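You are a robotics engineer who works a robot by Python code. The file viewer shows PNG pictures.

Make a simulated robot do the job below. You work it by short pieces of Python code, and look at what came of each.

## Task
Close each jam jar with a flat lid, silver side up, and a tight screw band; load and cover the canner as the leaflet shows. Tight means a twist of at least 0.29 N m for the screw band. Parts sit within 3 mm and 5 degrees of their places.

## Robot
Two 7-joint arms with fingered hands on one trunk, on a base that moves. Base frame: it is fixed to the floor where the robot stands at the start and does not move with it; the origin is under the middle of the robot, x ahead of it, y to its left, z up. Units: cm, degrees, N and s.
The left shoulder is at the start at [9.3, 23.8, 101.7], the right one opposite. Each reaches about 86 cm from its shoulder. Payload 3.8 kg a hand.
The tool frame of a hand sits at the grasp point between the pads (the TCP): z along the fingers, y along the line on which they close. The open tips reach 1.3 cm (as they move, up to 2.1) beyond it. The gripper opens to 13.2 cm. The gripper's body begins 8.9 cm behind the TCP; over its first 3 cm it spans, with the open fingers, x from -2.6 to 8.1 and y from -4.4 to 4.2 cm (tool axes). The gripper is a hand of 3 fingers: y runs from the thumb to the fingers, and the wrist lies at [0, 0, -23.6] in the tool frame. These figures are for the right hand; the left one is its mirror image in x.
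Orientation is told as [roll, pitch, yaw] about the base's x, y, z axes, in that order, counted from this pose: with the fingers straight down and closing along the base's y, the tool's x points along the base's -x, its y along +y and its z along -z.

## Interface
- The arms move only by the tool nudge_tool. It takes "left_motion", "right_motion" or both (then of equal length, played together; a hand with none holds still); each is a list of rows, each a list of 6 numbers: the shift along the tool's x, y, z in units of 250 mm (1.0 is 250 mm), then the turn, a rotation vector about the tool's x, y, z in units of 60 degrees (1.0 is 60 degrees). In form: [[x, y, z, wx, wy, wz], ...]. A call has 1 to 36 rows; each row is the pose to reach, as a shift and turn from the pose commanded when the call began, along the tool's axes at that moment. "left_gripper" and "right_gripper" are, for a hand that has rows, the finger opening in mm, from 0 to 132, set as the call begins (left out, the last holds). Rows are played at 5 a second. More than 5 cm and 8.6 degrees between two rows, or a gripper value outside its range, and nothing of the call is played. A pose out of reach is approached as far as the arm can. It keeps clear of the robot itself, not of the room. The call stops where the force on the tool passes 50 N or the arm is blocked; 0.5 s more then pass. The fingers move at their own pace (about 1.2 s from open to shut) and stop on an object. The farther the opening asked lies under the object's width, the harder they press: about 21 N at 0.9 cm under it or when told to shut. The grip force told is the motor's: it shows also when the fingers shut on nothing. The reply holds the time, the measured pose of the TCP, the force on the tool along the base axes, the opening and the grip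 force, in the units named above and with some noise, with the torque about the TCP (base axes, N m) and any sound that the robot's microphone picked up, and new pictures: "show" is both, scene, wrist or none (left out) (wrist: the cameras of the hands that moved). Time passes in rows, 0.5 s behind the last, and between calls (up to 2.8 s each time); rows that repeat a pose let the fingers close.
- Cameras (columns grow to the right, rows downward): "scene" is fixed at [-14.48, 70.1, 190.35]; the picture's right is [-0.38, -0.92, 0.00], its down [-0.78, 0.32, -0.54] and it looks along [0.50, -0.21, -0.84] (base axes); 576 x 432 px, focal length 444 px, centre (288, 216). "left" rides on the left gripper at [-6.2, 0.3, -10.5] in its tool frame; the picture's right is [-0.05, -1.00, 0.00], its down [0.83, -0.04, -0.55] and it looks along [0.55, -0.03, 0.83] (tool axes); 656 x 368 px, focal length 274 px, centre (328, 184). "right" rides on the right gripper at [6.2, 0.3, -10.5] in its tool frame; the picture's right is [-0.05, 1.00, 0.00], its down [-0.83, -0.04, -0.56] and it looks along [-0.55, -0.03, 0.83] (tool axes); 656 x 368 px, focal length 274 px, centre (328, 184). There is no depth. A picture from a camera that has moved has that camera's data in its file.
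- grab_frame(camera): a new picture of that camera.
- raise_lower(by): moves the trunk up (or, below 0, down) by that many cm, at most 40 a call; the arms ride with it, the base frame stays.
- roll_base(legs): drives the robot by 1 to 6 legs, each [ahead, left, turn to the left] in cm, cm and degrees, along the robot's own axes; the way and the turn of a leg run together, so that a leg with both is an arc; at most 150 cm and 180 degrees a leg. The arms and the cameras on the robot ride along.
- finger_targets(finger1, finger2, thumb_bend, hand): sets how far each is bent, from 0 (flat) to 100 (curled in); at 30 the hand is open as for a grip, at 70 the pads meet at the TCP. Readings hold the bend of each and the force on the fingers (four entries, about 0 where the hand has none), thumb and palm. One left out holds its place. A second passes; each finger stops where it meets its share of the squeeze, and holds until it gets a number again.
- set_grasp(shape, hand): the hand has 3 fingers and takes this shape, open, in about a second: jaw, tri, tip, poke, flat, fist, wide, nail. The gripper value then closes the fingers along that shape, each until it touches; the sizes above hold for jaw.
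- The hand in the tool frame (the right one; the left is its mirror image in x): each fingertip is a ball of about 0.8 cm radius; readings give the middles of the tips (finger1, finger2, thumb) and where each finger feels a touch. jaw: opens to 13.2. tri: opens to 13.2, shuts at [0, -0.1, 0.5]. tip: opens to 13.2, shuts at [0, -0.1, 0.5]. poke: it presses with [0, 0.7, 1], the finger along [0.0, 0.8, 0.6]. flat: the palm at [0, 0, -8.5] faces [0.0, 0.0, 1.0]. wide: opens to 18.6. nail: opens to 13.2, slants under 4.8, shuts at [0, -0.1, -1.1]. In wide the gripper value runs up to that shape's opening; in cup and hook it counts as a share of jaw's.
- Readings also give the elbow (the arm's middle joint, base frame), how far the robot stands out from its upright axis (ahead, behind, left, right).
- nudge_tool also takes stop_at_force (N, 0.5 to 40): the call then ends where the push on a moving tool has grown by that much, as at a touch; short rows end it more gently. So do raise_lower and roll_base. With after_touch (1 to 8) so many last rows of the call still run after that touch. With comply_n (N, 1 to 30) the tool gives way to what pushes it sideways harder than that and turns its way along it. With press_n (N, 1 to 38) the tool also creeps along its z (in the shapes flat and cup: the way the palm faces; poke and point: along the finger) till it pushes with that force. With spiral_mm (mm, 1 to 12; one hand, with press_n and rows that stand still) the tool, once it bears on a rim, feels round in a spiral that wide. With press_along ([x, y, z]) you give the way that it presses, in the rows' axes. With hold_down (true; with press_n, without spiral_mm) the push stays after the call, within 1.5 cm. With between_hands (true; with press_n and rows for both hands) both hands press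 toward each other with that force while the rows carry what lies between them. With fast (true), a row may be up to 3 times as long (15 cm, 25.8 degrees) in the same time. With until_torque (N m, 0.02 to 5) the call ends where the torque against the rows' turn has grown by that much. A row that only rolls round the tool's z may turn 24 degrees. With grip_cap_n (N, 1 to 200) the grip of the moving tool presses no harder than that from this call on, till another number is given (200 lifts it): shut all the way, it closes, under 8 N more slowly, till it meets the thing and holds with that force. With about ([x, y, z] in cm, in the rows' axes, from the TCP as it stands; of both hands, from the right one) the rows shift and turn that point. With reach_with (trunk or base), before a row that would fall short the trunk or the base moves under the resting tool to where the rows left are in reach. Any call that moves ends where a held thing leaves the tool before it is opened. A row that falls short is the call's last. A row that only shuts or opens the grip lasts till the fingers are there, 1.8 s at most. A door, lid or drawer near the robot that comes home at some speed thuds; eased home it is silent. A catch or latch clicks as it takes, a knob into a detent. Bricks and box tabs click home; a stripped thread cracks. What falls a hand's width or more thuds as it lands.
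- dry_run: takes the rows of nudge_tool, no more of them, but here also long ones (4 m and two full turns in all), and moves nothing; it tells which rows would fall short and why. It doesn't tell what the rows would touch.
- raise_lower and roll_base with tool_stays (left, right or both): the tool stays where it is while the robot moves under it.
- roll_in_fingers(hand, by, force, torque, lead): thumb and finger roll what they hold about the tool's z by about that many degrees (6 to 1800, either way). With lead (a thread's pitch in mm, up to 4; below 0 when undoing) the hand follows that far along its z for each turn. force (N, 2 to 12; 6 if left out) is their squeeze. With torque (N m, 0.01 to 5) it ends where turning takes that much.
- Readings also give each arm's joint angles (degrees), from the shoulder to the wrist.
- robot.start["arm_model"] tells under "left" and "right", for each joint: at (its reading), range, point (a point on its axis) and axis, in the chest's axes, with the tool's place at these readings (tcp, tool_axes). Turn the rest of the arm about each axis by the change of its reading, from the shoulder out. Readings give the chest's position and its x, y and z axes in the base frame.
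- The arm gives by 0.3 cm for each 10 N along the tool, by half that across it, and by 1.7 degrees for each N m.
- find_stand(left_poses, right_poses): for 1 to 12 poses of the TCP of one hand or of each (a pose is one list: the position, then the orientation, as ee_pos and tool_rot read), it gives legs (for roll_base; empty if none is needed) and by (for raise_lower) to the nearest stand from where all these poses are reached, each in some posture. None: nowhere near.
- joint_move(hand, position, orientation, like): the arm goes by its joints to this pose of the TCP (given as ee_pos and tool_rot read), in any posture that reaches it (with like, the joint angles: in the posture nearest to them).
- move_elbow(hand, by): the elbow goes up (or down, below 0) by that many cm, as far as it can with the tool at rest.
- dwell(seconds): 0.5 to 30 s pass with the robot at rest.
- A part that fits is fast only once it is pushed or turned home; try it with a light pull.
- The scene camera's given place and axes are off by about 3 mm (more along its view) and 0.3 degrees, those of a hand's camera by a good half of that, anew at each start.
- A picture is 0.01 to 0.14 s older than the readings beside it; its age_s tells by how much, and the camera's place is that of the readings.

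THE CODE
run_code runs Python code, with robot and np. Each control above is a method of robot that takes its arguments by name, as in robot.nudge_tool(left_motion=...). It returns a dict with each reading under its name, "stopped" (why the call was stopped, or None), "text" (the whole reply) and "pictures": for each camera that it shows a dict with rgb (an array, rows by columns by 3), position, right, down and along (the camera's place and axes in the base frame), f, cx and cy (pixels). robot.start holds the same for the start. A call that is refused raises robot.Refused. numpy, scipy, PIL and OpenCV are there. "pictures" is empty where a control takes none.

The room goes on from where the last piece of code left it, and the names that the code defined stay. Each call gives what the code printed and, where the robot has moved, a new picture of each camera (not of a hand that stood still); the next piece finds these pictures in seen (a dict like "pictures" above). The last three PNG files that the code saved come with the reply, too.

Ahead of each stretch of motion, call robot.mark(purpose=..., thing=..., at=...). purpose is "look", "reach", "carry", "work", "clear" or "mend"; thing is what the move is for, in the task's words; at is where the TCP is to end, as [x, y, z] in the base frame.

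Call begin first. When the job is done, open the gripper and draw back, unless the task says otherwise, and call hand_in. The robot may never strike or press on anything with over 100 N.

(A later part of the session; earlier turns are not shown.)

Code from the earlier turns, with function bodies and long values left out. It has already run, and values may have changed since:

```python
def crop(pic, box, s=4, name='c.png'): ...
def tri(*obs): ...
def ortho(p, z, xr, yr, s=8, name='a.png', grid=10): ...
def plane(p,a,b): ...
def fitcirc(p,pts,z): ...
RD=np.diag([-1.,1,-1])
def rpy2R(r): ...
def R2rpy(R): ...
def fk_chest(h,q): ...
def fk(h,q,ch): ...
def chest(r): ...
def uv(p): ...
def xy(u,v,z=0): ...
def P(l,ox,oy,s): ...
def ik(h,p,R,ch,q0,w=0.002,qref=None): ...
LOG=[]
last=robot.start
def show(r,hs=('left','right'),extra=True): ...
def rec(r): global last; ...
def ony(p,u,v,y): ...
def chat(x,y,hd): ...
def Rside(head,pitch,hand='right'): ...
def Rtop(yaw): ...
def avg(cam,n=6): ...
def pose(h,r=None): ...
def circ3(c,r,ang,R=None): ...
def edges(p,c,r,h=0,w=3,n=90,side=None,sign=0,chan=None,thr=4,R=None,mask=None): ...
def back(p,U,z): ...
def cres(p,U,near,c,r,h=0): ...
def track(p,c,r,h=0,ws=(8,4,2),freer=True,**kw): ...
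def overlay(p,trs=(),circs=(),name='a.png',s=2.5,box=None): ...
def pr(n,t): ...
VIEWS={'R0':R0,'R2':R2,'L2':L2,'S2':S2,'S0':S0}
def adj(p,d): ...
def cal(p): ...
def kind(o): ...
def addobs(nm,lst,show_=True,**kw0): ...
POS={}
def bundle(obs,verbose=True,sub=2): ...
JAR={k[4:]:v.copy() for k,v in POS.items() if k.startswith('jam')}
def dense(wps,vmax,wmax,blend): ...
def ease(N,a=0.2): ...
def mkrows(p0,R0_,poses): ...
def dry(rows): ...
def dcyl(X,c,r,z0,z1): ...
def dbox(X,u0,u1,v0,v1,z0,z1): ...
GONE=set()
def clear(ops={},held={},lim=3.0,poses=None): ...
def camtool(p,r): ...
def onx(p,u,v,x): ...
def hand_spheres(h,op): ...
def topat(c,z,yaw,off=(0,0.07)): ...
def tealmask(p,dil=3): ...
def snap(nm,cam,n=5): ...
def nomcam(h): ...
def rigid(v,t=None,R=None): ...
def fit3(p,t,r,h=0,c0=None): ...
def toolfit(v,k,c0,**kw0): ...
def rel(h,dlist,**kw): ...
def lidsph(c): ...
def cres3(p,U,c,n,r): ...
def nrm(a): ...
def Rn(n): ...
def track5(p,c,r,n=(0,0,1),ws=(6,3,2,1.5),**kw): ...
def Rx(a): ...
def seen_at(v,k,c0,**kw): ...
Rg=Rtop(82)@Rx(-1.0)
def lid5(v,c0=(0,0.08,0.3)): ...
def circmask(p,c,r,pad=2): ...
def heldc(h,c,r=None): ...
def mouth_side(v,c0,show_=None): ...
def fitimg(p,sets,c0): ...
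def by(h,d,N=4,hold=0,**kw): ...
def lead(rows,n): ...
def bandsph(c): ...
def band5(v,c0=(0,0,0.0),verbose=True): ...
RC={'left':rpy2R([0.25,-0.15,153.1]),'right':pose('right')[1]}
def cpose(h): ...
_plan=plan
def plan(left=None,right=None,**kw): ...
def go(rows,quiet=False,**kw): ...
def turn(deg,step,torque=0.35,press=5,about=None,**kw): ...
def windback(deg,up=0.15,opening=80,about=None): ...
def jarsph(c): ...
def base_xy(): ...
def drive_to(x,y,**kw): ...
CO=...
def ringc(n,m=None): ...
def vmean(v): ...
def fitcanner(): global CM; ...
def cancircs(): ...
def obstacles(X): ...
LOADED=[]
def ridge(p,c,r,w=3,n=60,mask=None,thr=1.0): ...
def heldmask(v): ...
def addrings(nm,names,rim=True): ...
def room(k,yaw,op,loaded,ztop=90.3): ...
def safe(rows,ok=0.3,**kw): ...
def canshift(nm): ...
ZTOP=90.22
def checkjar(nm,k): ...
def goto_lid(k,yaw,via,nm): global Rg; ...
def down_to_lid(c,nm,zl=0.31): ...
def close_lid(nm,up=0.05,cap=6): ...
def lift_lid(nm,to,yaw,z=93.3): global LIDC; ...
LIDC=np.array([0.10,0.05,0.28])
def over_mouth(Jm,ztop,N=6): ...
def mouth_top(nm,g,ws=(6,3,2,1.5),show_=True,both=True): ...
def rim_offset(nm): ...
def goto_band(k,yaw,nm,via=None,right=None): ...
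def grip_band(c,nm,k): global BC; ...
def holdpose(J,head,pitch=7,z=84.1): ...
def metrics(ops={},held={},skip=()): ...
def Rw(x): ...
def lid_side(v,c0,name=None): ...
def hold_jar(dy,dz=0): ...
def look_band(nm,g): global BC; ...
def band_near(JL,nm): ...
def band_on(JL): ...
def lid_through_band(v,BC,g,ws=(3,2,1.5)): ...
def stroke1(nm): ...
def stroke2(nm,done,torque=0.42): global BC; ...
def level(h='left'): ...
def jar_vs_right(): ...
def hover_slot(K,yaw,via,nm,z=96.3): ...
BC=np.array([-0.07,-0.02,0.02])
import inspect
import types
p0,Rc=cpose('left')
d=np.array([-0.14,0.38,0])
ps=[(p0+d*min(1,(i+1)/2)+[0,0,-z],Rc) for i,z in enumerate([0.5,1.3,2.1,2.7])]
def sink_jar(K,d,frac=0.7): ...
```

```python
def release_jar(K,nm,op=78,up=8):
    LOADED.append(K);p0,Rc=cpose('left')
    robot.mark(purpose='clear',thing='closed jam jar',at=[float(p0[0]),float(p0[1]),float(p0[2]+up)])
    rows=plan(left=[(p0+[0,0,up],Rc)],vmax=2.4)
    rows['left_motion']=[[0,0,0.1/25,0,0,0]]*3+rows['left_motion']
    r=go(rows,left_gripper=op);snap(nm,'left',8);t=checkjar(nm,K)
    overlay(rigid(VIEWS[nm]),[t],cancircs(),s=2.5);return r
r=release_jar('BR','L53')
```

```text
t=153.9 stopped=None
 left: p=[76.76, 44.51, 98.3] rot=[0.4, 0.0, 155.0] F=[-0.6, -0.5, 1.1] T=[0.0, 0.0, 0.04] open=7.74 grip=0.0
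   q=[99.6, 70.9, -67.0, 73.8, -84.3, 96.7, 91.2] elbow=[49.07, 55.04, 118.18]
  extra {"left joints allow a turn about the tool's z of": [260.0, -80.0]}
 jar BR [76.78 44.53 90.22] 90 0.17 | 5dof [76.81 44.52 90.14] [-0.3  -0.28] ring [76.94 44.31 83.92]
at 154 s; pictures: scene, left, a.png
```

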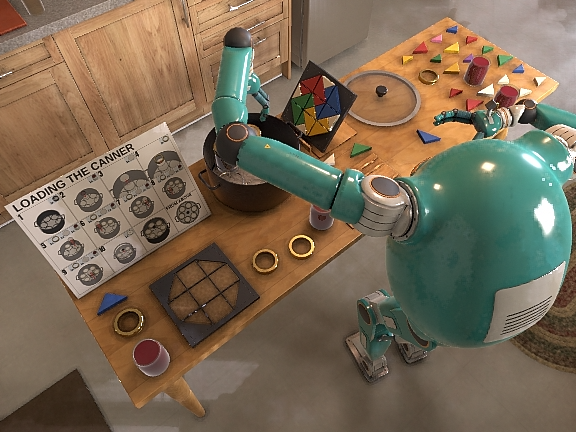

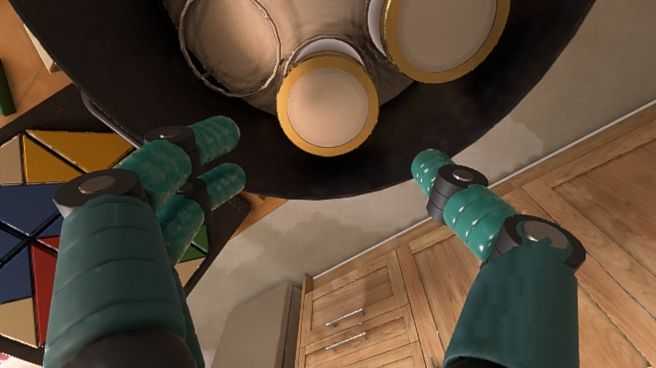

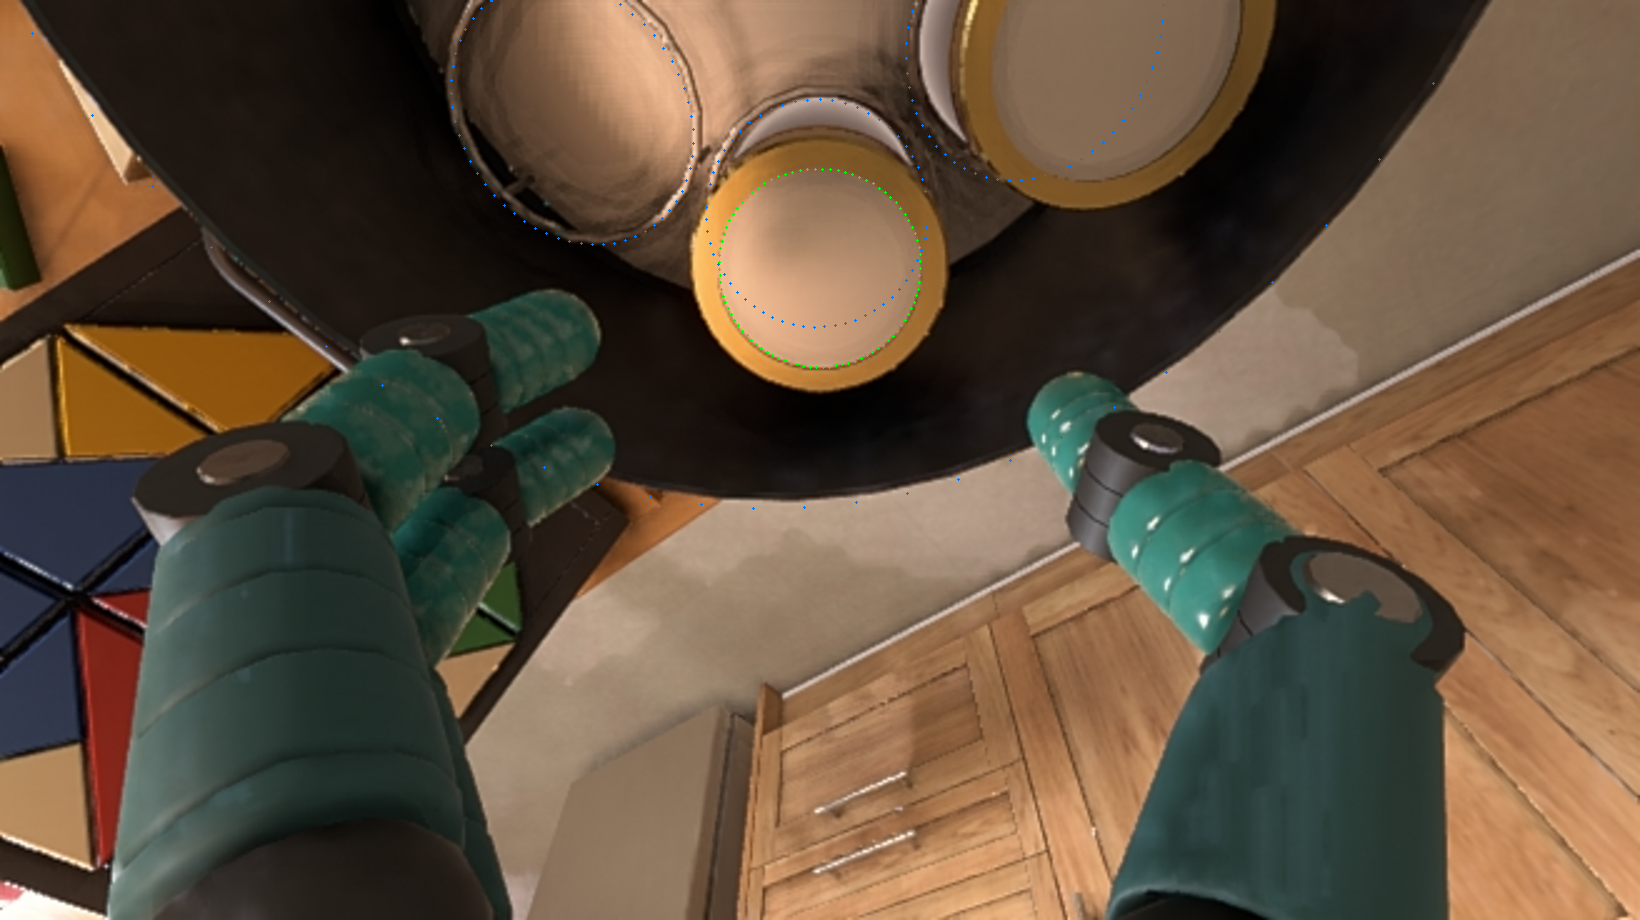

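```python
addrings('L53',['BR','R'],rim=False);s=canshift('L53')
print(last['robot x, y, heading'],last['chest position'])
print({k:np.round(v,2) for k,v in POS.items()});print(JAR,GONE,LOADED)
for l in LOG[-60:]:
    print(l['time_s'],l['robot x, y, heading'],l['left_ee_pos'],l['left_tool_rot'],l['left_opening'],'|',l['right_ee_pos'],l['right_tool_rot'],l['right_opening'])
```

```text
.37]), 'hole_B6': array([ 86.41, -28.78,  81.37]), 'jam_J1': array([24.16, 88.01, 88.7 ]), 'jam_J2': array([45.68, 33.98, 88.7 ]), 'jam_J3': array([52.3 , -3.92, 88.7 ]), 'jam_J4': array([ 65.62, -19.26,  88.7 ]), 'jam_J5': array([ 63.02, -42.92,  88.7 ]), 'jam_J6': array([ 79.53, -43.83,  88.7 ]), 'lid_BL': array([52.48, 27.27, 81.87]), 'lid_BM': array([54.93, 18.86, 81.87]), 'lid_BR': array([56.56, 10.97, 81.87]), 'lid_FL': array([43.77, 21.22, 81.8 ]), 'lid_FM': array([46.54, 16.08, 81.87]), 'lid_FR': array([49.14,  7.75, 81.87])}
{'J1': array([23.86, 88.16, 88.7 ]), 'J2': array([45.5 , 33.97, 88.82]), 'J3': array([51.9 , -3.88, 88.82]), 'J4': array([ 65.3 , -19.12,  88.88]), 'J5': array([ 62.7 , -42.87,  88.88]), 'J6': array([ 79.23, -43.68,  88.7 ])} {'J4', 'B4', 'B5', 'J3'} ['BL', 'BR']
4.1 [16.18, -7.37, 0.1] [46.17, 37.39, 107.1] [0.0, 0.0, 0.2] 13.21 | [53.02, -2.79, 105.16] [-0.1, 0.0, 0.1] 13.18
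8.2 [16.21, -7.39, 0.1] [44.74, 29.09, 99.95] [0.2, -0.1, 70.0] 7.97 | [50.02, -14.5, 90.11] [0.0, 78.0, -99.9] 10.47
11.0 [16.21, -7.39, 0.1] [43.92, 24.14, 85.92] [0.1, 0.1, 136.5] 7.97 | [52.11, -4.0, 83.88] [-0.3, 83.1, -100.1] 10.47
12.9 [16.21, -7.39, 0.1] [43.87, 24.11, 82.24] [0.1, 0.1, 136.4] 7.97 | [52.14, -3.97, 83.91] [-0.1, 83.1, -100.1] 6.24
14.0 [16.21, -7.39, 0.1] [43.9, 24.09, 82.28] [0.1, 0.1, 136.4] 5.84 | [52.14, -3.98, 83.91] [0.0, 83.0, -100.0] 6.24
15.9 [16.21, -7.39, 0.1] [45.29, 22.71, 91.64] [-0.1, 0.0, 131.6] 4.95 | [52.12, -4.01, 83.91] [-0.1, 83.0, -100.0] 6.24
19.6 [16.21, -7.39, 0.1] [49.11, 7.72, 89.43] [0.1, 0.0, 82.2] 4.95 | [52.13, -4.02, 83.91] [-0.1, 83.0, -100.1] 6.24
21.9 [16.21, -7.39, 0.1] [49.13, 7.71, 82.19] [0.6, -0.2, 81.8] 7.64 | [52.12, -4.02, 83.91] [0.0, 83.0, -100.0] 6.24
22.6 [16.21, -7.39, 0.1] [49.21, 7.76, 82.08] [0.6, -0.2, 81.8] 7.58 | [52.12, -4.02, 83.91] [0.0, 83.0, -100.0] 6.24
23.9 [16.21, -7.39, 0.1] [49.19, 7.75, 82.12] [0.6, -0.1, 81.8] 6.47 | [52.12, -4.02, 83.91] [0.0, 83.0, -100.0] 6.24
25.4 [16.21, -7.39, 0.1] [49.23, 7.64, 82.26] [0.5, -0.2, 81.8] 5.96 | [52.12, -4.02, 83.91] [0.0, 83.0, -100.0] 6.24
26.3 [16.21, -7.39, 0.1] [49.24, 7.62, 82.71] [0.6, -0.1, 81.8] 6.0 | [52.12, -4.02, 83.91] [0.0, 83.0, -100.0] 6.24
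28.3 [16.21, -7.39, 0.1] [49.25, 7.63, 82.69] [0.6, -0.2, 81.8] 6.0 | [52.12, -4.02, 83.91] [-0.1, 83.0, -100.0] 6.24
31.8 [16.21, -7.39, 0.1] [52.02, -3.55, 93.24] [0.2, 0.1, 82.2] 6.0 | [52.12, -4.02, 83.91] [0.0, 83.0, -100.0] 6.24
33.2 [16.21, -7.39, 0.1] [51.77, -3.96, 90.11] [0.2, 0.0, 81.7] 6.0 | [52.12, -4.01, 83.91] [-0.1, 83.0, -100.1] 6.24
34.3 [16.21, -7.39, 0.1] [51.84, -3.65, 89.58] [0.2, 0.1, 81.7] 6.0 | [52.12, -4.02, 83.91] [-0.1, 83.0, -100.0] 6.24
34.8 [16.21, -7.39, 0.1] [51.83, -3.61, 89.45] [0.2, 0.0, 81.7] 6.0 | [52.12, -4.02, 83.91] [-0.1, 83.0, -100.0] 6.24
38.5 [16.21, -7.39, 0.1] [60.56, 1.59, 85.9] [0.1, -0.1, 72.1] 8.27 | [52.12, -4.01, 83.91] [0.0, 83.0, -100.0] 6.24
40.2 [16.21, -7.39, 0.1] [60.47, 1.43, 81.43] [-0.2, 0.4, 71.9] 8.22 | [52.11, -4.01, 83.91] [0.2, 82.9, -99.8] 6.24
41.5 [16.21, -7.39, 0.1] [60.42, 1.44, 81.4] [-0.1, 0.3, 72.0] 6.32 | [52.11, -4.02, 83.91] [0.0, 82.9, -99.9] 6.24
44.8 [16.21, -7.39, 0.1] [51.71, -4.07, 92.54] [-0.4, 0.3, 152.9] 6.25 | [52.11, -4.02, 83.91] [0.0, 82.9, -99.9] 6.24
46.1 [16.21, -7.39, 0.1] [51.86, -3.89, 90.64] [0.4, -0.2, 153.2] 6.25 | [52.11, -4.01, 83.91] [0.1, 82.9, -99.9] 6.24
47.9 [16.21, -7.39, 0.1] [51.89, -3.79, 89.98] [0.3, -0.2, 153.2] 6.24 | [52.11, -4.0, 83.91] [0.0, 82.9, -100.0] 6.24
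50.0 [16.21, -7.39, 0.1] [51.71, -3.81, 89.64] [-0.3, 0.1, 52.8] 6.26 | [52.1, -3.97, 83.91] [0.3, 83.0, -99.8] 6.27
54.3 [16.21, -7.39, 0.1] [51.88, -3.88, 89.29] [-0.1, -0.1, -169.1] 6.26 | [52.07, -3.94, 83.99] [0.0, 83.1, -100.1] 6.27
58.6 [16.21, -7.39, 0.1] [51.74, -3.65, 89.37] [0.0, 0.1, 46.3] 7.95 | [52.04, -3.99, 83.99] [0.4, 83.0, -99.7] 6.23
59.5 [16.21, -7.39, 0.1] [51.81, -3.73, 89.35] [0.0, 0.1, 46.2] 6.38 | [52.04, -3.99, 83.99] [0.1, 83.0, -99.9] 6.23
67.2 [16.21, -7.39, 0.1] [51.92, -3.71, 89.06] [0.1, 0.0, -92.6] 6.28 | [52.16, -3.9, 83.85] [0.0, 83.1, -100.6] 6.26
68.5 [16.21, -7.39, 0.1] [51.97, -3.68, 89.06] [-0.2, 0.2, -95.7] 6.28 | [52.2, -3.89, 83.85] [-0.3, 83.1, -101.8] 6.26
73.6 [16.21, -7.39, 0.1] [58.13, 10.02, 102.9] [0.1, 0.4, -58.3] 6.28 | [47.32, -24.38, 94.71] [-0.9, 80.1, -100.2] 10.16
80.2 [18.96, 9.18, 0.0] [60.96, 26.64, 102.85] [0.0, 0.4, -58.3] 6.28 | [50.12, -7.67, 94.57] [-0.8, 80.2, -100.4] 10.16
82.3 [18.96, 9.19, 0.0] [67.18, 38.26, 104.96] [0.2, 0.7, -22.3] 6.28 | [50.1, -7.64, 94.58] [-0.8, 80.2, -100.3] 10.16
85.3 [18.96, 9.19, 0.0] [74.1, 52.3, 96.23] [0.3, -0.2, 47.8] 6.28 | [50.1, -7.63, 94.59] [-0.8, 80.2, -100.3] 10.16
89.1 [18.96, 9.19, 0.0] [74.44, 52.6, 90.25] [0.3, -0.2, 47.8] 6.28 | [50.1, -7.63, 94.58] [-0.8, 80.2, -100.3] 10.16
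91.1 [18.96, 9.19, 0.0] [73.5, 51.01, 98.31] [0.0, -0.1, 54.0] 7.66 | [50.07, -7.65, 94.58] [-0.7, 80.2, -100.3] 10.16
94.8 [18.96, 9.19, 0.0] [56.6, 10.88, 85.74] [0.9, 0.0, 106.6] 7.66 | [50.07, -7.64, 94.6] [-0.7, 80.2, -100.2] 10.16
96.4 [18.96, 9.19, 0.0] [56.59, 11.11, 82.11] [0.9, 0.0, 106.5] 7.7 | [50.07, -7.64, 94.6] [-0.6, 80.2, -100.2] 10.16
98.1 [18.96, 9.19, 0.0] [56.58, 11.1, 82.16] [0.9, 0.0, 106.5] 5.96 | [50.08, -7.64, 94.59] [-0.7, 80.2, -100.2] 10.16
100.2 [18.96, 9.19, 0.0] [56.17, 12.4, 93.23] [0.7, 0.2, 80.2] 6.02 | [50.08, -7.65, 94.59] [-0.7, 80.2, -100.3] 10.16
103.6 [27.96, -22.24, -0.3] [65.47, -19.54, 93.19] [0.8, 0.3, 79.9] 6.02 | [59.32, -39.46, 94.55] [-0.6, 80.2, -100.6] 10.16
105.1 [27.97, -22.27, -0.3] [65.47, -19.04, 90.24] [0.8, 0.2, 79.9] 6.02 | [59.32, -39.51, 94.54] [-0.7, 80.2, -100.7] 10.16
106.2 [27.97, -22.27, -0.3] [65.34, -19.21, 89.47] [0.8, 0.3, 79.9] 6.02 | [59.31, -39.51, 94.54] [-0.7, 80.2, -100.6] 10.16
106.8 [27.97, -22.27, -0.3] [65.43, -18.98, 89.31] [0.7, 0.2, 79.8] 6.0 | [59.31, -39.51, 94.54] [-0.7, 80.2, -100.6] 10.16
110.3 [27.97, -22.27, -0.3] [56.79, -21.8, 85.51] [0.4, 0.0, 57.0] 8.27 | [59.32, -39.51, 94.55] [-0.6, 80.2, -100.6] 10.16
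111.9 [27.97, -22.27, -0.3] [56.67, -21.79, 81.4] [0.0, -0.2, 57.1] 8.27 | [59.31, -39.51, 94.54] [-0.7, 80.2, -100.6] 10.16
113.1 [27.97, -22.27, -0.3] [56.65, -21.79, 81.4] [0.1, -0.2, 57.1] 6.33 | [59.31, -39.51, 94.54] [-0.7, 80.2, -100.6] 10.16
117.1 [27.97, -22.27, -0.3] [65.24, -19.22, 92.31] [0.1, 0.1, 159.1] 6.27 | [65.09, -19.48, 84.29] [0.2, 83.0, -120.4] 10.16
118.1 [27.97, -22.27, -0.3] [65.22, -19.23, 92.33] [0.1, 0.1, 158.9] 6.27 | [65.44, -19.78, 84.28] [0.5, 83.1, -120.1] 6.72
119.4 [27.97, -22.27, -0.3] [65.31, -19.0, 90.73] [0.2, 0.1, 158.9] 6.27 | [65.47, -19.78, 84.27] [0.6, 83.1, -120.2] 6.29
121.5 [27.97, -22.27, -0.3] [65.35, -19.13, 89.96] [0.2, 0.1, 158.9] 6.27 | [65.47, -19.77, 84.27] [0.6, 83.1, -120.1] 6.29
126.1 [27.97, -22.27, -0.3] [65.27, -19.06, 89.31] [0.2, -0.1, -169.6] 6.27 | [65.45, -19.75, 84.27] [0.6, 83.1, -120.2] 6.29
130.6 [27.97, -22.27, -0.3] [65.11, -19.06, 89.24] [0.1, 0.3, 155.5] 7.83 | [65.46, -19.78, 84.27] [0.5, 83.1, -120.1] 6.28
131.4 [27.97, -22.27, -0.3] [65.31, -19.13, 89.44] [0.1, 0.3, 155.2] 6.5 | [65.46, -19.77, 84.27] [0.5, 83.1, -120.1] 6.28
136.1 [27.97, -22.27, -0.3] [65.07, -19.07, 89.12] [0.1, 0.5, 22.7] 6.34 | [65.4, -19.76, 84.27] [0.2, 83.1, -121.4] 6.32
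141.0 [27.97, -22.27, -0.3] [67.08, -4.7, 104.76] [-0.1, 0.1, 94.6] 6.3 | [59.03, -39.19, 94.64] [0.1, 80.2, -99.5] 10.14
144.5 [18.91, 9.18, 0.2] [58.2, 27.02, 104.65] [0.2, 0.3, 94.6] 6.31 | [50.22, -7.62, 94.6] [-0.1, 80.1, -99.5] 10.14
148.2 [18.9, 9.22, 0.2] [77.16, 43.84, 96.34] [0.4, -0.1, 155.0] 6.31 | [50.15, -7.51, 94.58] [0.0, 80.1, -99.4] 10.14
149.4 [18.9, 9.22, 0.2] [77.07, 44.2, 93.68] [0.4, -0.1, 155.0] 6.31 | [50.15, -7.51, 94.58] [0.0, 80.1, -99.4] 10.14
152.2 [18.89, 9.22, 0.2] [76.99, 44.37, 90.23] [0.4, 0.0, 155.0] 6.31 | [50.13, -7.52, 94.57] [0.0, 80.1, -99.4] 10.14
153.9 [18.89, 9.21, 0.2] [76.76, 44.51, 98.3] [0.4, 0.0, 155.0] 7.74 | [50.12, -7.53, 94.57] [0.0, 80.1, -99.5] 10.14
at 154 s; pictures: none, as the robot has not moved
```

```python
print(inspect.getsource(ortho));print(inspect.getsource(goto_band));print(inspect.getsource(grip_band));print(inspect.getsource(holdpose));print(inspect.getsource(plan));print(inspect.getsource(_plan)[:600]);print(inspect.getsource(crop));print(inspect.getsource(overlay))
print(list(VIEWS.keys()))
snap('S54','scene',8)
```

```text
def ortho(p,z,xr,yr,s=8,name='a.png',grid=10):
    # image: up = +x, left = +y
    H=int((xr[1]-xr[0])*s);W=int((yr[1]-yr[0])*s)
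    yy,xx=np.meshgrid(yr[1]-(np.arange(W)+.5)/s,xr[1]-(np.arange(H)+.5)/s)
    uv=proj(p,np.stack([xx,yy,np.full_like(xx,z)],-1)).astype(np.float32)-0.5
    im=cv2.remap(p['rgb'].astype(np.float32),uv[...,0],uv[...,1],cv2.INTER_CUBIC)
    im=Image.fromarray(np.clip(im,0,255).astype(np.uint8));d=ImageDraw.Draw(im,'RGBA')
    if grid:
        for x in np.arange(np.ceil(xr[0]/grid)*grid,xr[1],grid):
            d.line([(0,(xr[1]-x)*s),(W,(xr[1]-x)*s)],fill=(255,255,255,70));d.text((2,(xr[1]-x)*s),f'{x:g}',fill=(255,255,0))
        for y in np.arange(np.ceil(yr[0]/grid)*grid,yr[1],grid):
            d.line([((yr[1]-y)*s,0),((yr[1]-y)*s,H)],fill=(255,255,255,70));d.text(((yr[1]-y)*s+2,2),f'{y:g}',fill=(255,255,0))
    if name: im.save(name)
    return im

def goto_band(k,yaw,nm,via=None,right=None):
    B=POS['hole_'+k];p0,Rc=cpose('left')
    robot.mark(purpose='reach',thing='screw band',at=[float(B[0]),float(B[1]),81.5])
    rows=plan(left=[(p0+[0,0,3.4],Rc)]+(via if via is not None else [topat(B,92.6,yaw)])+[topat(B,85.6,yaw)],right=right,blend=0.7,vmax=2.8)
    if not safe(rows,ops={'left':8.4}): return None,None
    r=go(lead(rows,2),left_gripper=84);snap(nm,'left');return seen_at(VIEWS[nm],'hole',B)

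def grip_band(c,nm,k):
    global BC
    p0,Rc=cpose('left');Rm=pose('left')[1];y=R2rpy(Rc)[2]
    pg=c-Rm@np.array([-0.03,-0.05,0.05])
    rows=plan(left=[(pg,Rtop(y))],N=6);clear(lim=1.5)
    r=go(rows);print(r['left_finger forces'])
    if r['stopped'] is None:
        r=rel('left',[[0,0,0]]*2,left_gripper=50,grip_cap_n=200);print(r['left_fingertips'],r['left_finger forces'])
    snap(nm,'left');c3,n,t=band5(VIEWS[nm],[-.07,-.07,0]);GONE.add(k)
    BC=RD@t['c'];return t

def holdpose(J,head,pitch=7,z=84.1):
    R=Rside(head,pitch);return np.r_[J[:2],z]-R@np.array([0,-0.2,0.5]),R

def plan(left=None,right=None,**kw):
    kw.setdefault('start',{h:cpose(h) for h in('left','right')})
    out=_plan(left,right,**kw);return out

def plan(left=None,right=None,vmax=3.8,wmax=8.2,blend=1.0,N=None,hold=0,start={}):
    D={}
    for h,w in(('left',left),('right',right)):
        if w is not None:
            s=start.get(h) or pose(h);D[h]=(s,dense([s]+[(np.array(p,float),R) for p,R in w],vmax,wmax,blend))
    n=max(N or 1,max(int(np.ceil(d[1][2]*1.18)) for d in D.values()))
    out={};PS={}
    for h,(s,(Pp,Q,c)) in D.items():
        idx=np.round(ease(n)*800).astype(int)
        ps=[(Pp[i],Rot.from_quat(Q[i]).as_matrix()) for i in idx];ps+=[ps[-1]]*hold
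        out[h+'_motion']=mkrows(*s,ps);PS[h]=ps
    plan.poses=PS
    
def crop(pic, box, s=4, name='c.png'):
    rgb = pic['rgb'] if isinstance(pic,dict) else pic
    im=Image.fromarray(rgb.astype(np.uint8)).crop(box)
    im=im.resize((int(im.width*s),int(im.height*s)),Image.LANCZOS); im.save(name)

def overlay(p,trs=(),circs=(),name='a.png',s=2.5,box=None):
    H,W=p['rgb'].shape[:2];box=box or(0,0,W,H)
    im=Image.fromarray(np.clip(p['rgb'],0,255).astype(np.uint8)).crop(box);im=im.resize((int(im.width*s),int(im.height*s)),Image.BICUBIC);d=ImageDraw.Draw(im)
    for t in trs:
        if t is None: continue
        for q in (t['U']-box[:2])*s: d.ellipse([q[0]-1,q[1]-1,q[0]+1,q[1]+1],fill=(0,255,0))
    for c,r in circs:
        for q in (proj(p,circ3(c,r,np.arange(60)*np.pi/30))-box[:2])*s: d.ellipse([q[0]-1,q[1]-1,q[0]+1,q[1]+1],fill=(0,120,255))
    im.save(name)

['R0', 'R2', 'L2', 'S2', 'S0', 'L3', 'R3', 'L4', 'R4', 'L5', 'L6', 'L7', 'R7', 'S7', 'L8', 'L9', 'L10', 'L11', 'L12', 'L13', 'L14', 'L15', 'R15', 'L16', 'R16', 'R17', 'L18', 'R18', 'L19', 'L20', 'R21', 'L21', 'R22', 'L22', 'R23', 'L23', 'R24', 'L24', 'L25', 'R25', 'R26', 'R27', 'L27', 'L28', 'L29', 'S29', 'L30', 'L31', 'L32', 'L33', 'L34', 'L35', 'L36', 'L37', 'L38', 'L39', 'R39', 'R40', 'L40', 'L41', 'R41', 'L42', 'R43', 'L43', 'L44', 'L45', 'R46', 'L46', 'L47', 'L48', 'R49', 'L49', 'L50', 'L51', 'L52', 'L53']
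at 154 s; pictures: none, as the robot has not moved
```

```python
ortho(cal(VIEWS['S54']),81.0,(45,115),(-70,-5),s=14,name='a.png',grid=5)
ortho(rigid(VIEWS['R39']),81.0,(45,115),(-70,-5),s=14,name='b.png',grid=5)
crop(VIEWS['R39'],(0,0,656,368),s=2,name='c.png')
```

```text
at 154 s; pictures: a.png, b.png, c.png
```

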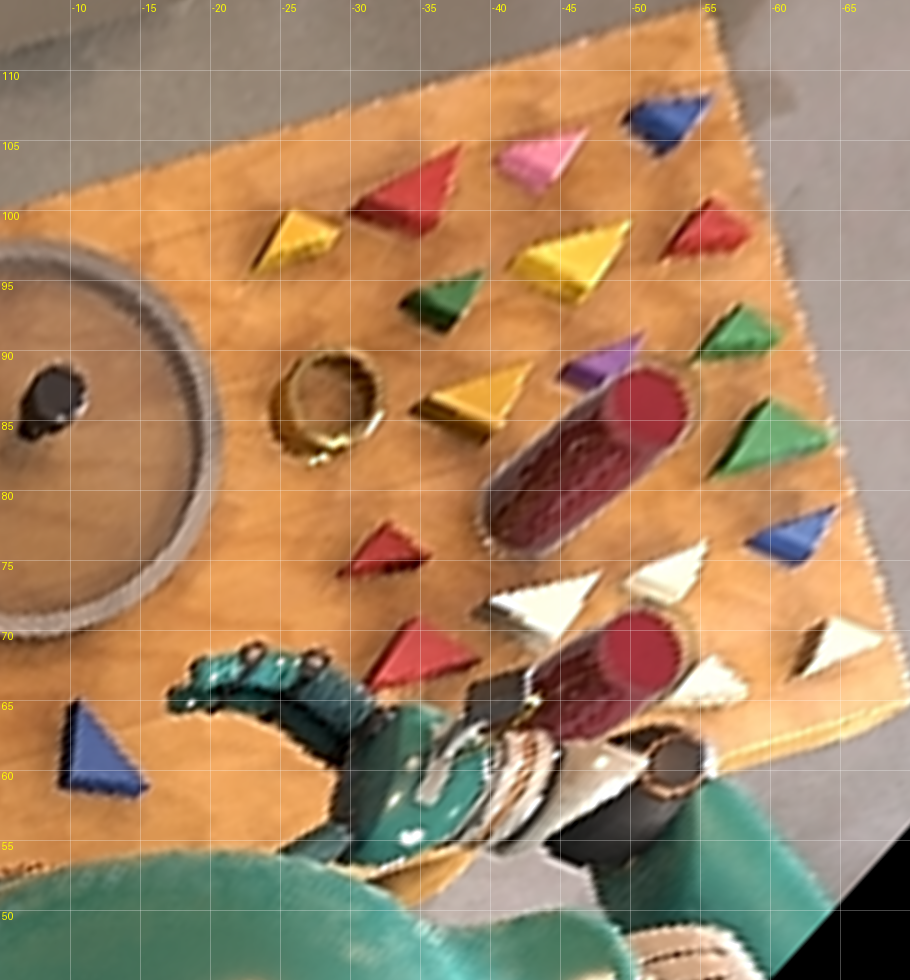

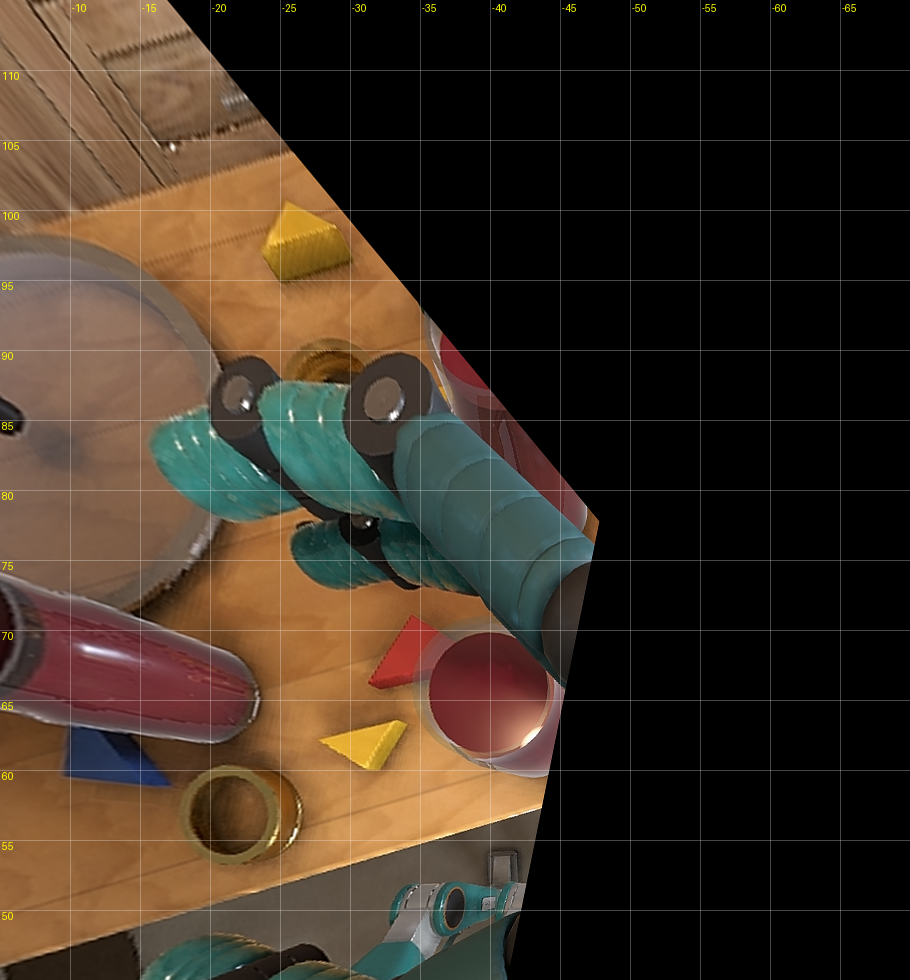

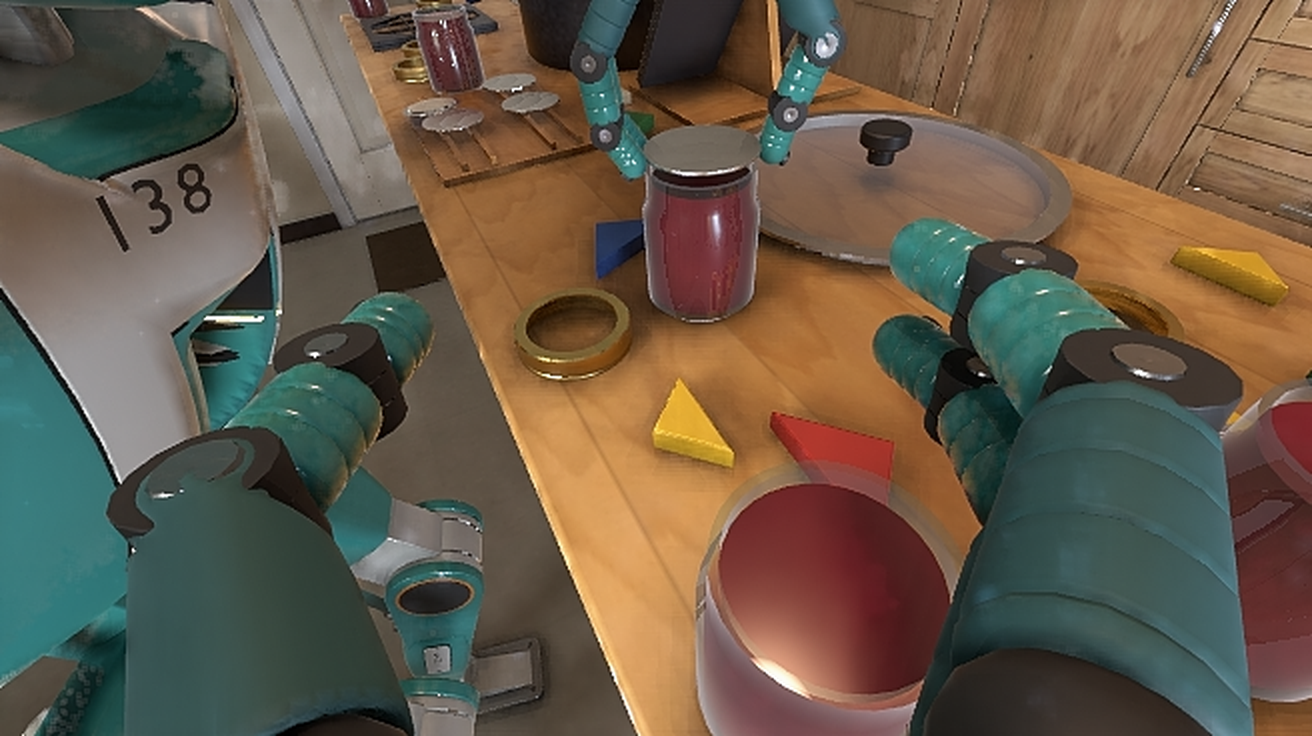

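```python
def goto_lid(k,yaw,via,nm,op=None,right=None,**kw):
    global Rg
    c=POS['lid_'+k];Rg=Rtop(yaw)@Rx(-0.7)
    robot.mark(purpose='reach',thing='flat lid',at=[float(c[0]),float(c[1]),82.2])
    hover=(np.r_[c[:2],85.6]-Rg@np.array([0,.05,0]),Rg)
    rows=plan(left=via+[(hover[0]+[0.5,1.2,4],Rg),hover],right=right,vmax=3.6,blend=1.2)
    if not safe(rows): return None,None
    m=metrics()
    if min(v for k_,v in m.items() if k_[1]!='wrist')<1.0: print('too close',m);return None,None
    if op: kw['left_gripper']=op
    r=go(rows,**kw);snap(nm,'left');return seen_at(VIEWS[nm],'lid',c)
c,t=goto_lid('BM',106.5,[(np.array([70,41,99.5]),Rtop(145)),(np.array([59,28,98]),Rtop(120))],'L55',op=74)
if t is not None: overlay(rigid(VIEWS['L55']),[t],[(POS['lid_'+k],3.255) for k in('FM','FL','BL')],s=2)
```

```text
clear left {'rack': (2.9, 14)}
 hands apart 21.2 14
t=157.1 stopped=None
 left: p=[55.39, 18.55, 85.57] rot=[0.7, 0.0, 106.9] F=[0.3, 0.0, -0.1] T=[0.01, 0.02, 0.01] open=7.28 grip=0.0
   q=[92.3, 53.2, -73.5, 125.5, -96.8, 86.5, 109.2] elbow=[53.98, 48.26, 111.25]
  extra {"left joints allow a turn about the tool's z of": [280.0, -60.0]}
 seen lid [54.94 18.85 81.93] map [54.93 18.86 81.87] rms 0.18 90
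at 157 s; pictures: scene, left, a.png
```

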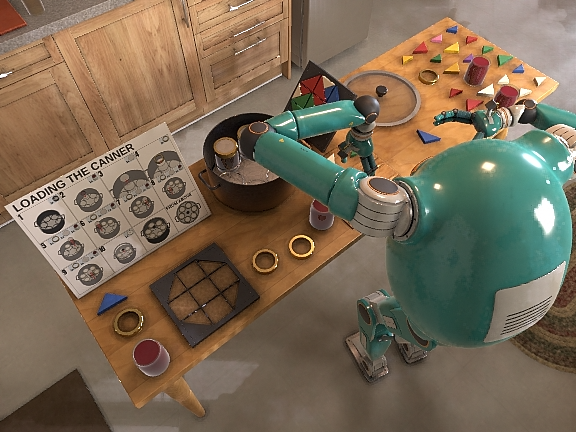

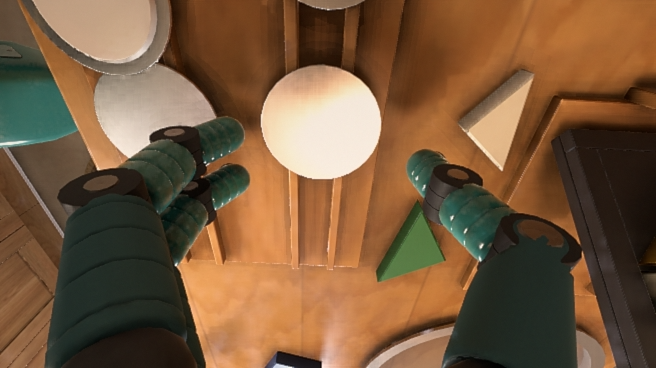

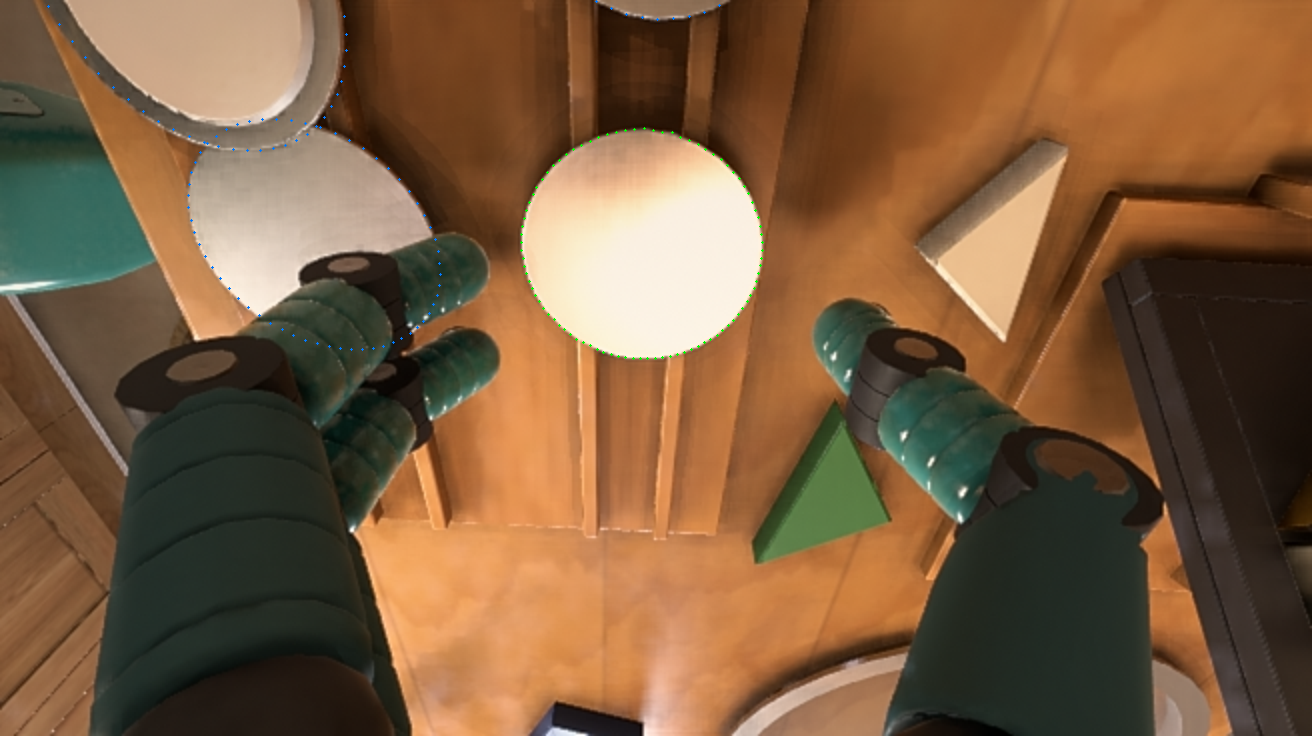

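```python
def down_to_lid2(c,nm,zl=0.31,mid=1.3):
    p0,Rc=cpose('left');Rm=pose('left')[1]
    pg=c-Rm@np.array([0,0.03,zl])
    r=go(plan(left=[(pg+[0,0,mid],Rc)],N=4),quiet=True);print(r['left_ee_pos'],r['left_tool_rot'],pg)
    snap(nm,'left');return lid5(VIEWS[nm],RD@(pose('left')[1].T@(c-pose('left')[0])) if False else pose('left')[1].T@(c-pose('left')[0]))
c[2]=81.89
cl,n,t=down_to_lid2(c,'L56')
```

```text
[54.86, 18.94, 83.37] [0.9, 0.0, 106.9] [54.97 18.86 82.2 ]
 lid in tool [ 0.11 -0.05  1.53] tilt deg [-0.46  0.88] z at f1,f2,thumb [1.59 1.58 1.49] 90 0.19
at 158 s; pictures: scene, left
```

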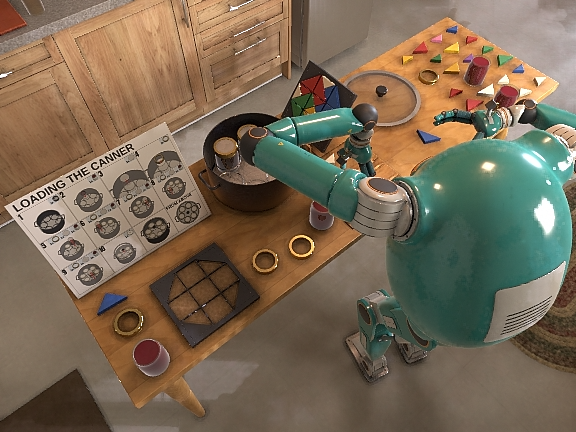

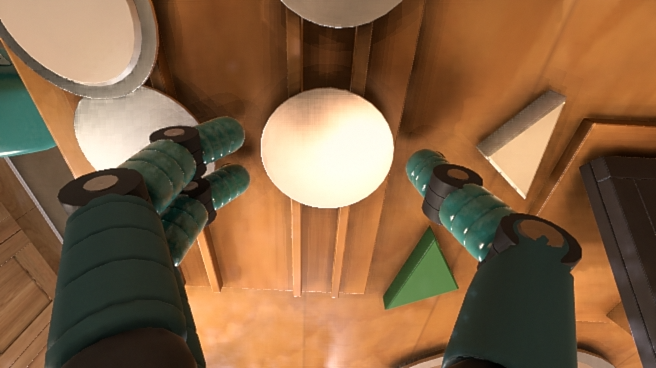

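```python
def last_cm(cl,nm,zl=0.29):
    d=np.array(cl)-np.array([0,0.03,zl])
    r=rel('left',[list(d*np.array([1,1,f])) for f in(0.4,0.8,1)],quiet=True);print(r['left_ee_pos'],r['left_tool_rot'],r['left_wrist_force'],r['left_fingertips'],r['left_finger forces'])
    snap(nm,'left');return lid5(VIEWS[nm],(0,0.03,zl))
cl,n,t=last_cm(cl,'L57')
```

```text
[54.82, 18.87, 82.16] [0.9, 0.0, 106.9] [-0.4, 0.6, 0.3] [[-1.21, 4.48, 0.48], [1.18, 4.37, 0.53], [-0.02, -4.57, 0.39]] [0.0, 0.0, 0.0, 0.0, 0.0, 0.0]
 lid in tool [-0.03 -0.02  0.34] tilt deg [-0.53  0.83] z at f1,f2,thumb [0.39 0.37 0.29] 90 0.22
at 159 s; pictures: scene, left
```

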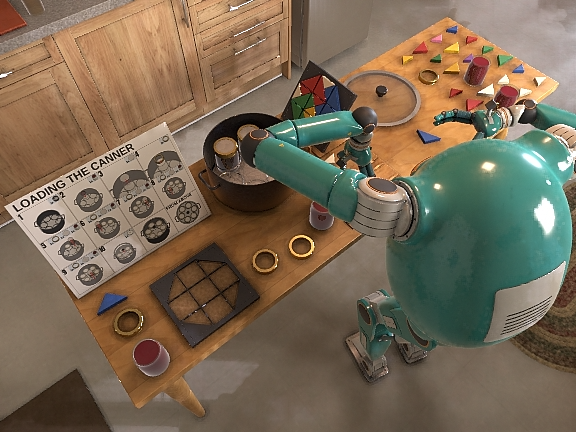

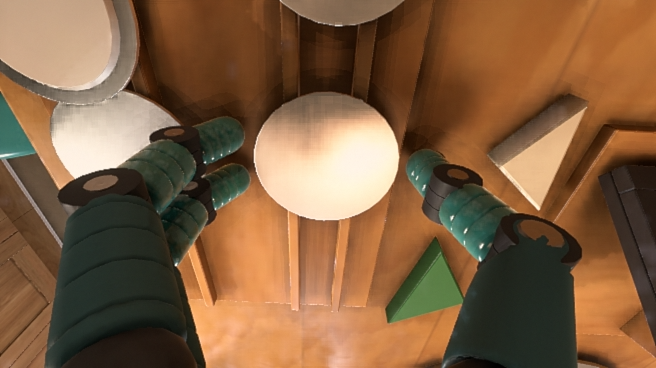

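```python
cl,n,t=close_lid('L58',up=0.0)
```

```text
t=161.0 stopped=None
 left: p=[54.82, 18.89, 82.17] rot=[0.7, 0.0, 106.9] F=[-0.4, -0.1, 0.0] T=[0.03, 0.01, 0.04] open=6.05 grip=1.2
   q=[88.7, 52.3, -76.0, 125.2, -101.9, 84.5, 109.3] elbow=[53.74, 48.47, 109.01]
  extra {'left_mean force': [-0.13, 0.08, 0.01], 'left_touch': [[-0.89, 3.1, 0.57], [0.99, 3.24, 0.44], [0.08, -3.17, 0.37]], 'right_mean force': [-0.1, 0.07, 0.2], "left joints allow a turn about the tool's z of": [280.0, -60.0]}
[[-1.25, 3.77, 0.46], [1.1, 3.79, 0.43], [0.08, -3.99, 0.46]] [0.8, 0.9, 0.1, 0.0, 1.5, 0.0]
 lid in tool [0.03 0.01 0.35] tilt deg [-0.64  0.75] z at f1,f2,thumb [0.41 0.38 0.31] 78 0.23
at 161 s; pictures: scene, left
```

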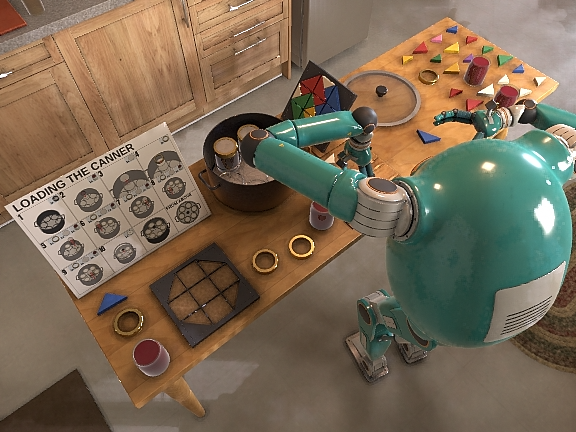

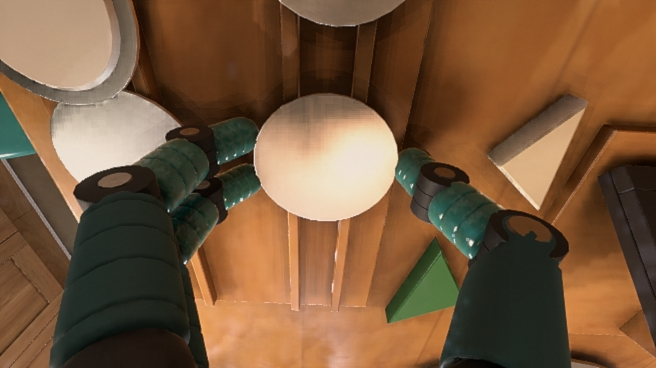

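```python
robot.mark(purpose='carry',thing='flat lid',at=[62.7,-42.9,89.4])
ok=lift_lid('L59',base_xy()+[36.7,1.6],106.5);print(ok)
```

```text
clear left {'table': (1.4, 1), 'rack': (0.0, 1)}
 hands apart 13.8 11
t=163.8 stopped=None
 left: p=[55.6, 10.83, 93.38] rot=[0.6, 0.1, 106.3] F=[0.9, 0.2, -0.8] T=[-0.04, 0.01, -0.02] open=6.05 grip=0.7
   q=[104.4, 41.5, -68.7, 116.9, -86.1, 92.8, 114.4] elbow=[57.11, 41.01, 115.16]
  extra {'left_touch': [[-0.92, 3.24, 0.54], [0.99, 3.23, 0.55], [0.1, -3.2, 0.42]], "left joints allow a turn about the tool's z of": [280.0, -60.0]}
[0.8, 0.9, 0.1, 0.1, 1.6, 0.1]
 lid in tool [0.08 0.01 0.35] tilt deg [0.54 0.75] z at f1,f2,thumb [0.38 0.4  0.31] 77 0.27
True
at 164 s; pictures: scene, left
```

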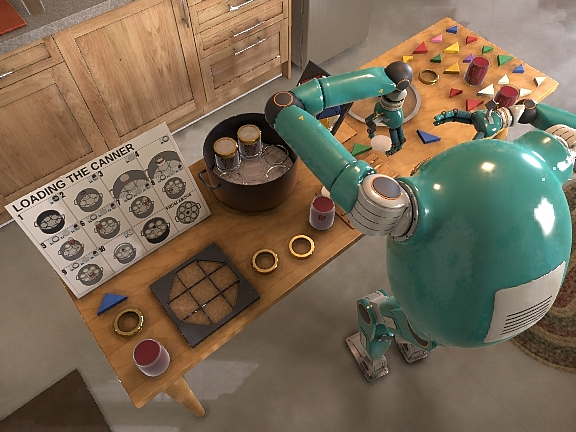

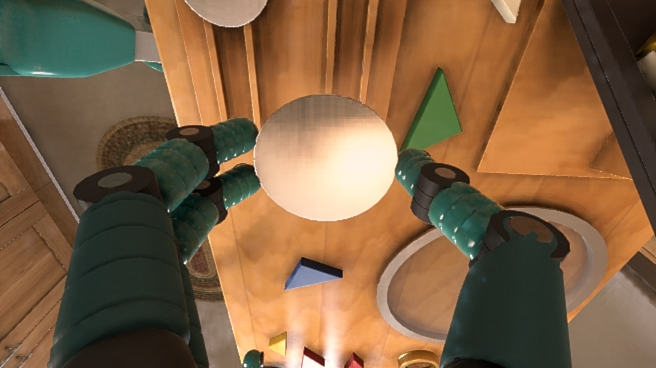

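```python
GONE.add('lid_BM')
off=heldc('left',LIDC)[:2]-base_xy();tgt=JAR['J5'][:2]-off;print(tgt)
r=drive_to(*tgt);print(r['left_finger forces'])
snap('L60','left');LIDC=lid5(VIEWS['L60'],LIDC)[0]
Jm=mouth_top('L60',JAR['J5'])
snap('R60','right');crop(VIEWS['R60'],(0,0,656,368),s=2,name='c.png')
```

```text
[ 25.98 -44.4 ]
t=169.0 stopped=None
 left: p=[62.69, -42.39, 93.34] rot=[0.7, -0.1, 106.2] F=[0.8, 0.1, -0.9] T=[0.01, -0.02, -0.03] open=6.05 grip=0.9
   q=[104.3, 41.4, -68.7, 116.8, -86.2, 92.8, 114.3] elbow=[64.09, -12.62, 115.14]
 right: p=[56.94, -60.77, 94.69] rot=[0.3, 80.2, -99.4] F=[-0.1, -0.3, 0.2] T=[0.01, 0.03, 0.0] open=10.14 grip=0.0
   q=[-5.0, 69.5, 4.8, 130.6, 142.0, -46.0, 5.5] elbow=[27.65, -98.67, 101.35]
 base=[25.96, -43.58, -0.1] chest=[28.08, -43.71, 113.28] pitch=19.4
[0.7, 0.9, 0.0, 0.0, 1.7, 0.0]
 lid in tool [0.06 0.05 0.44] tilt deg [-2.09  1.51] z at f1,f2,thumb [0.56 0.49 0.36] 66 0.37
 inner (array([ 62.74, -42.71,  88.88]), 2.92, 23, 0.43)
 outer (array([ 63.03, -42.82,  88.88]), 3.21, 42, 0.15)
 mouth-lid [ 0.23 -0.3  -4.02]
at 169 s; pictures: scene, right, left, a.png, c.png
```

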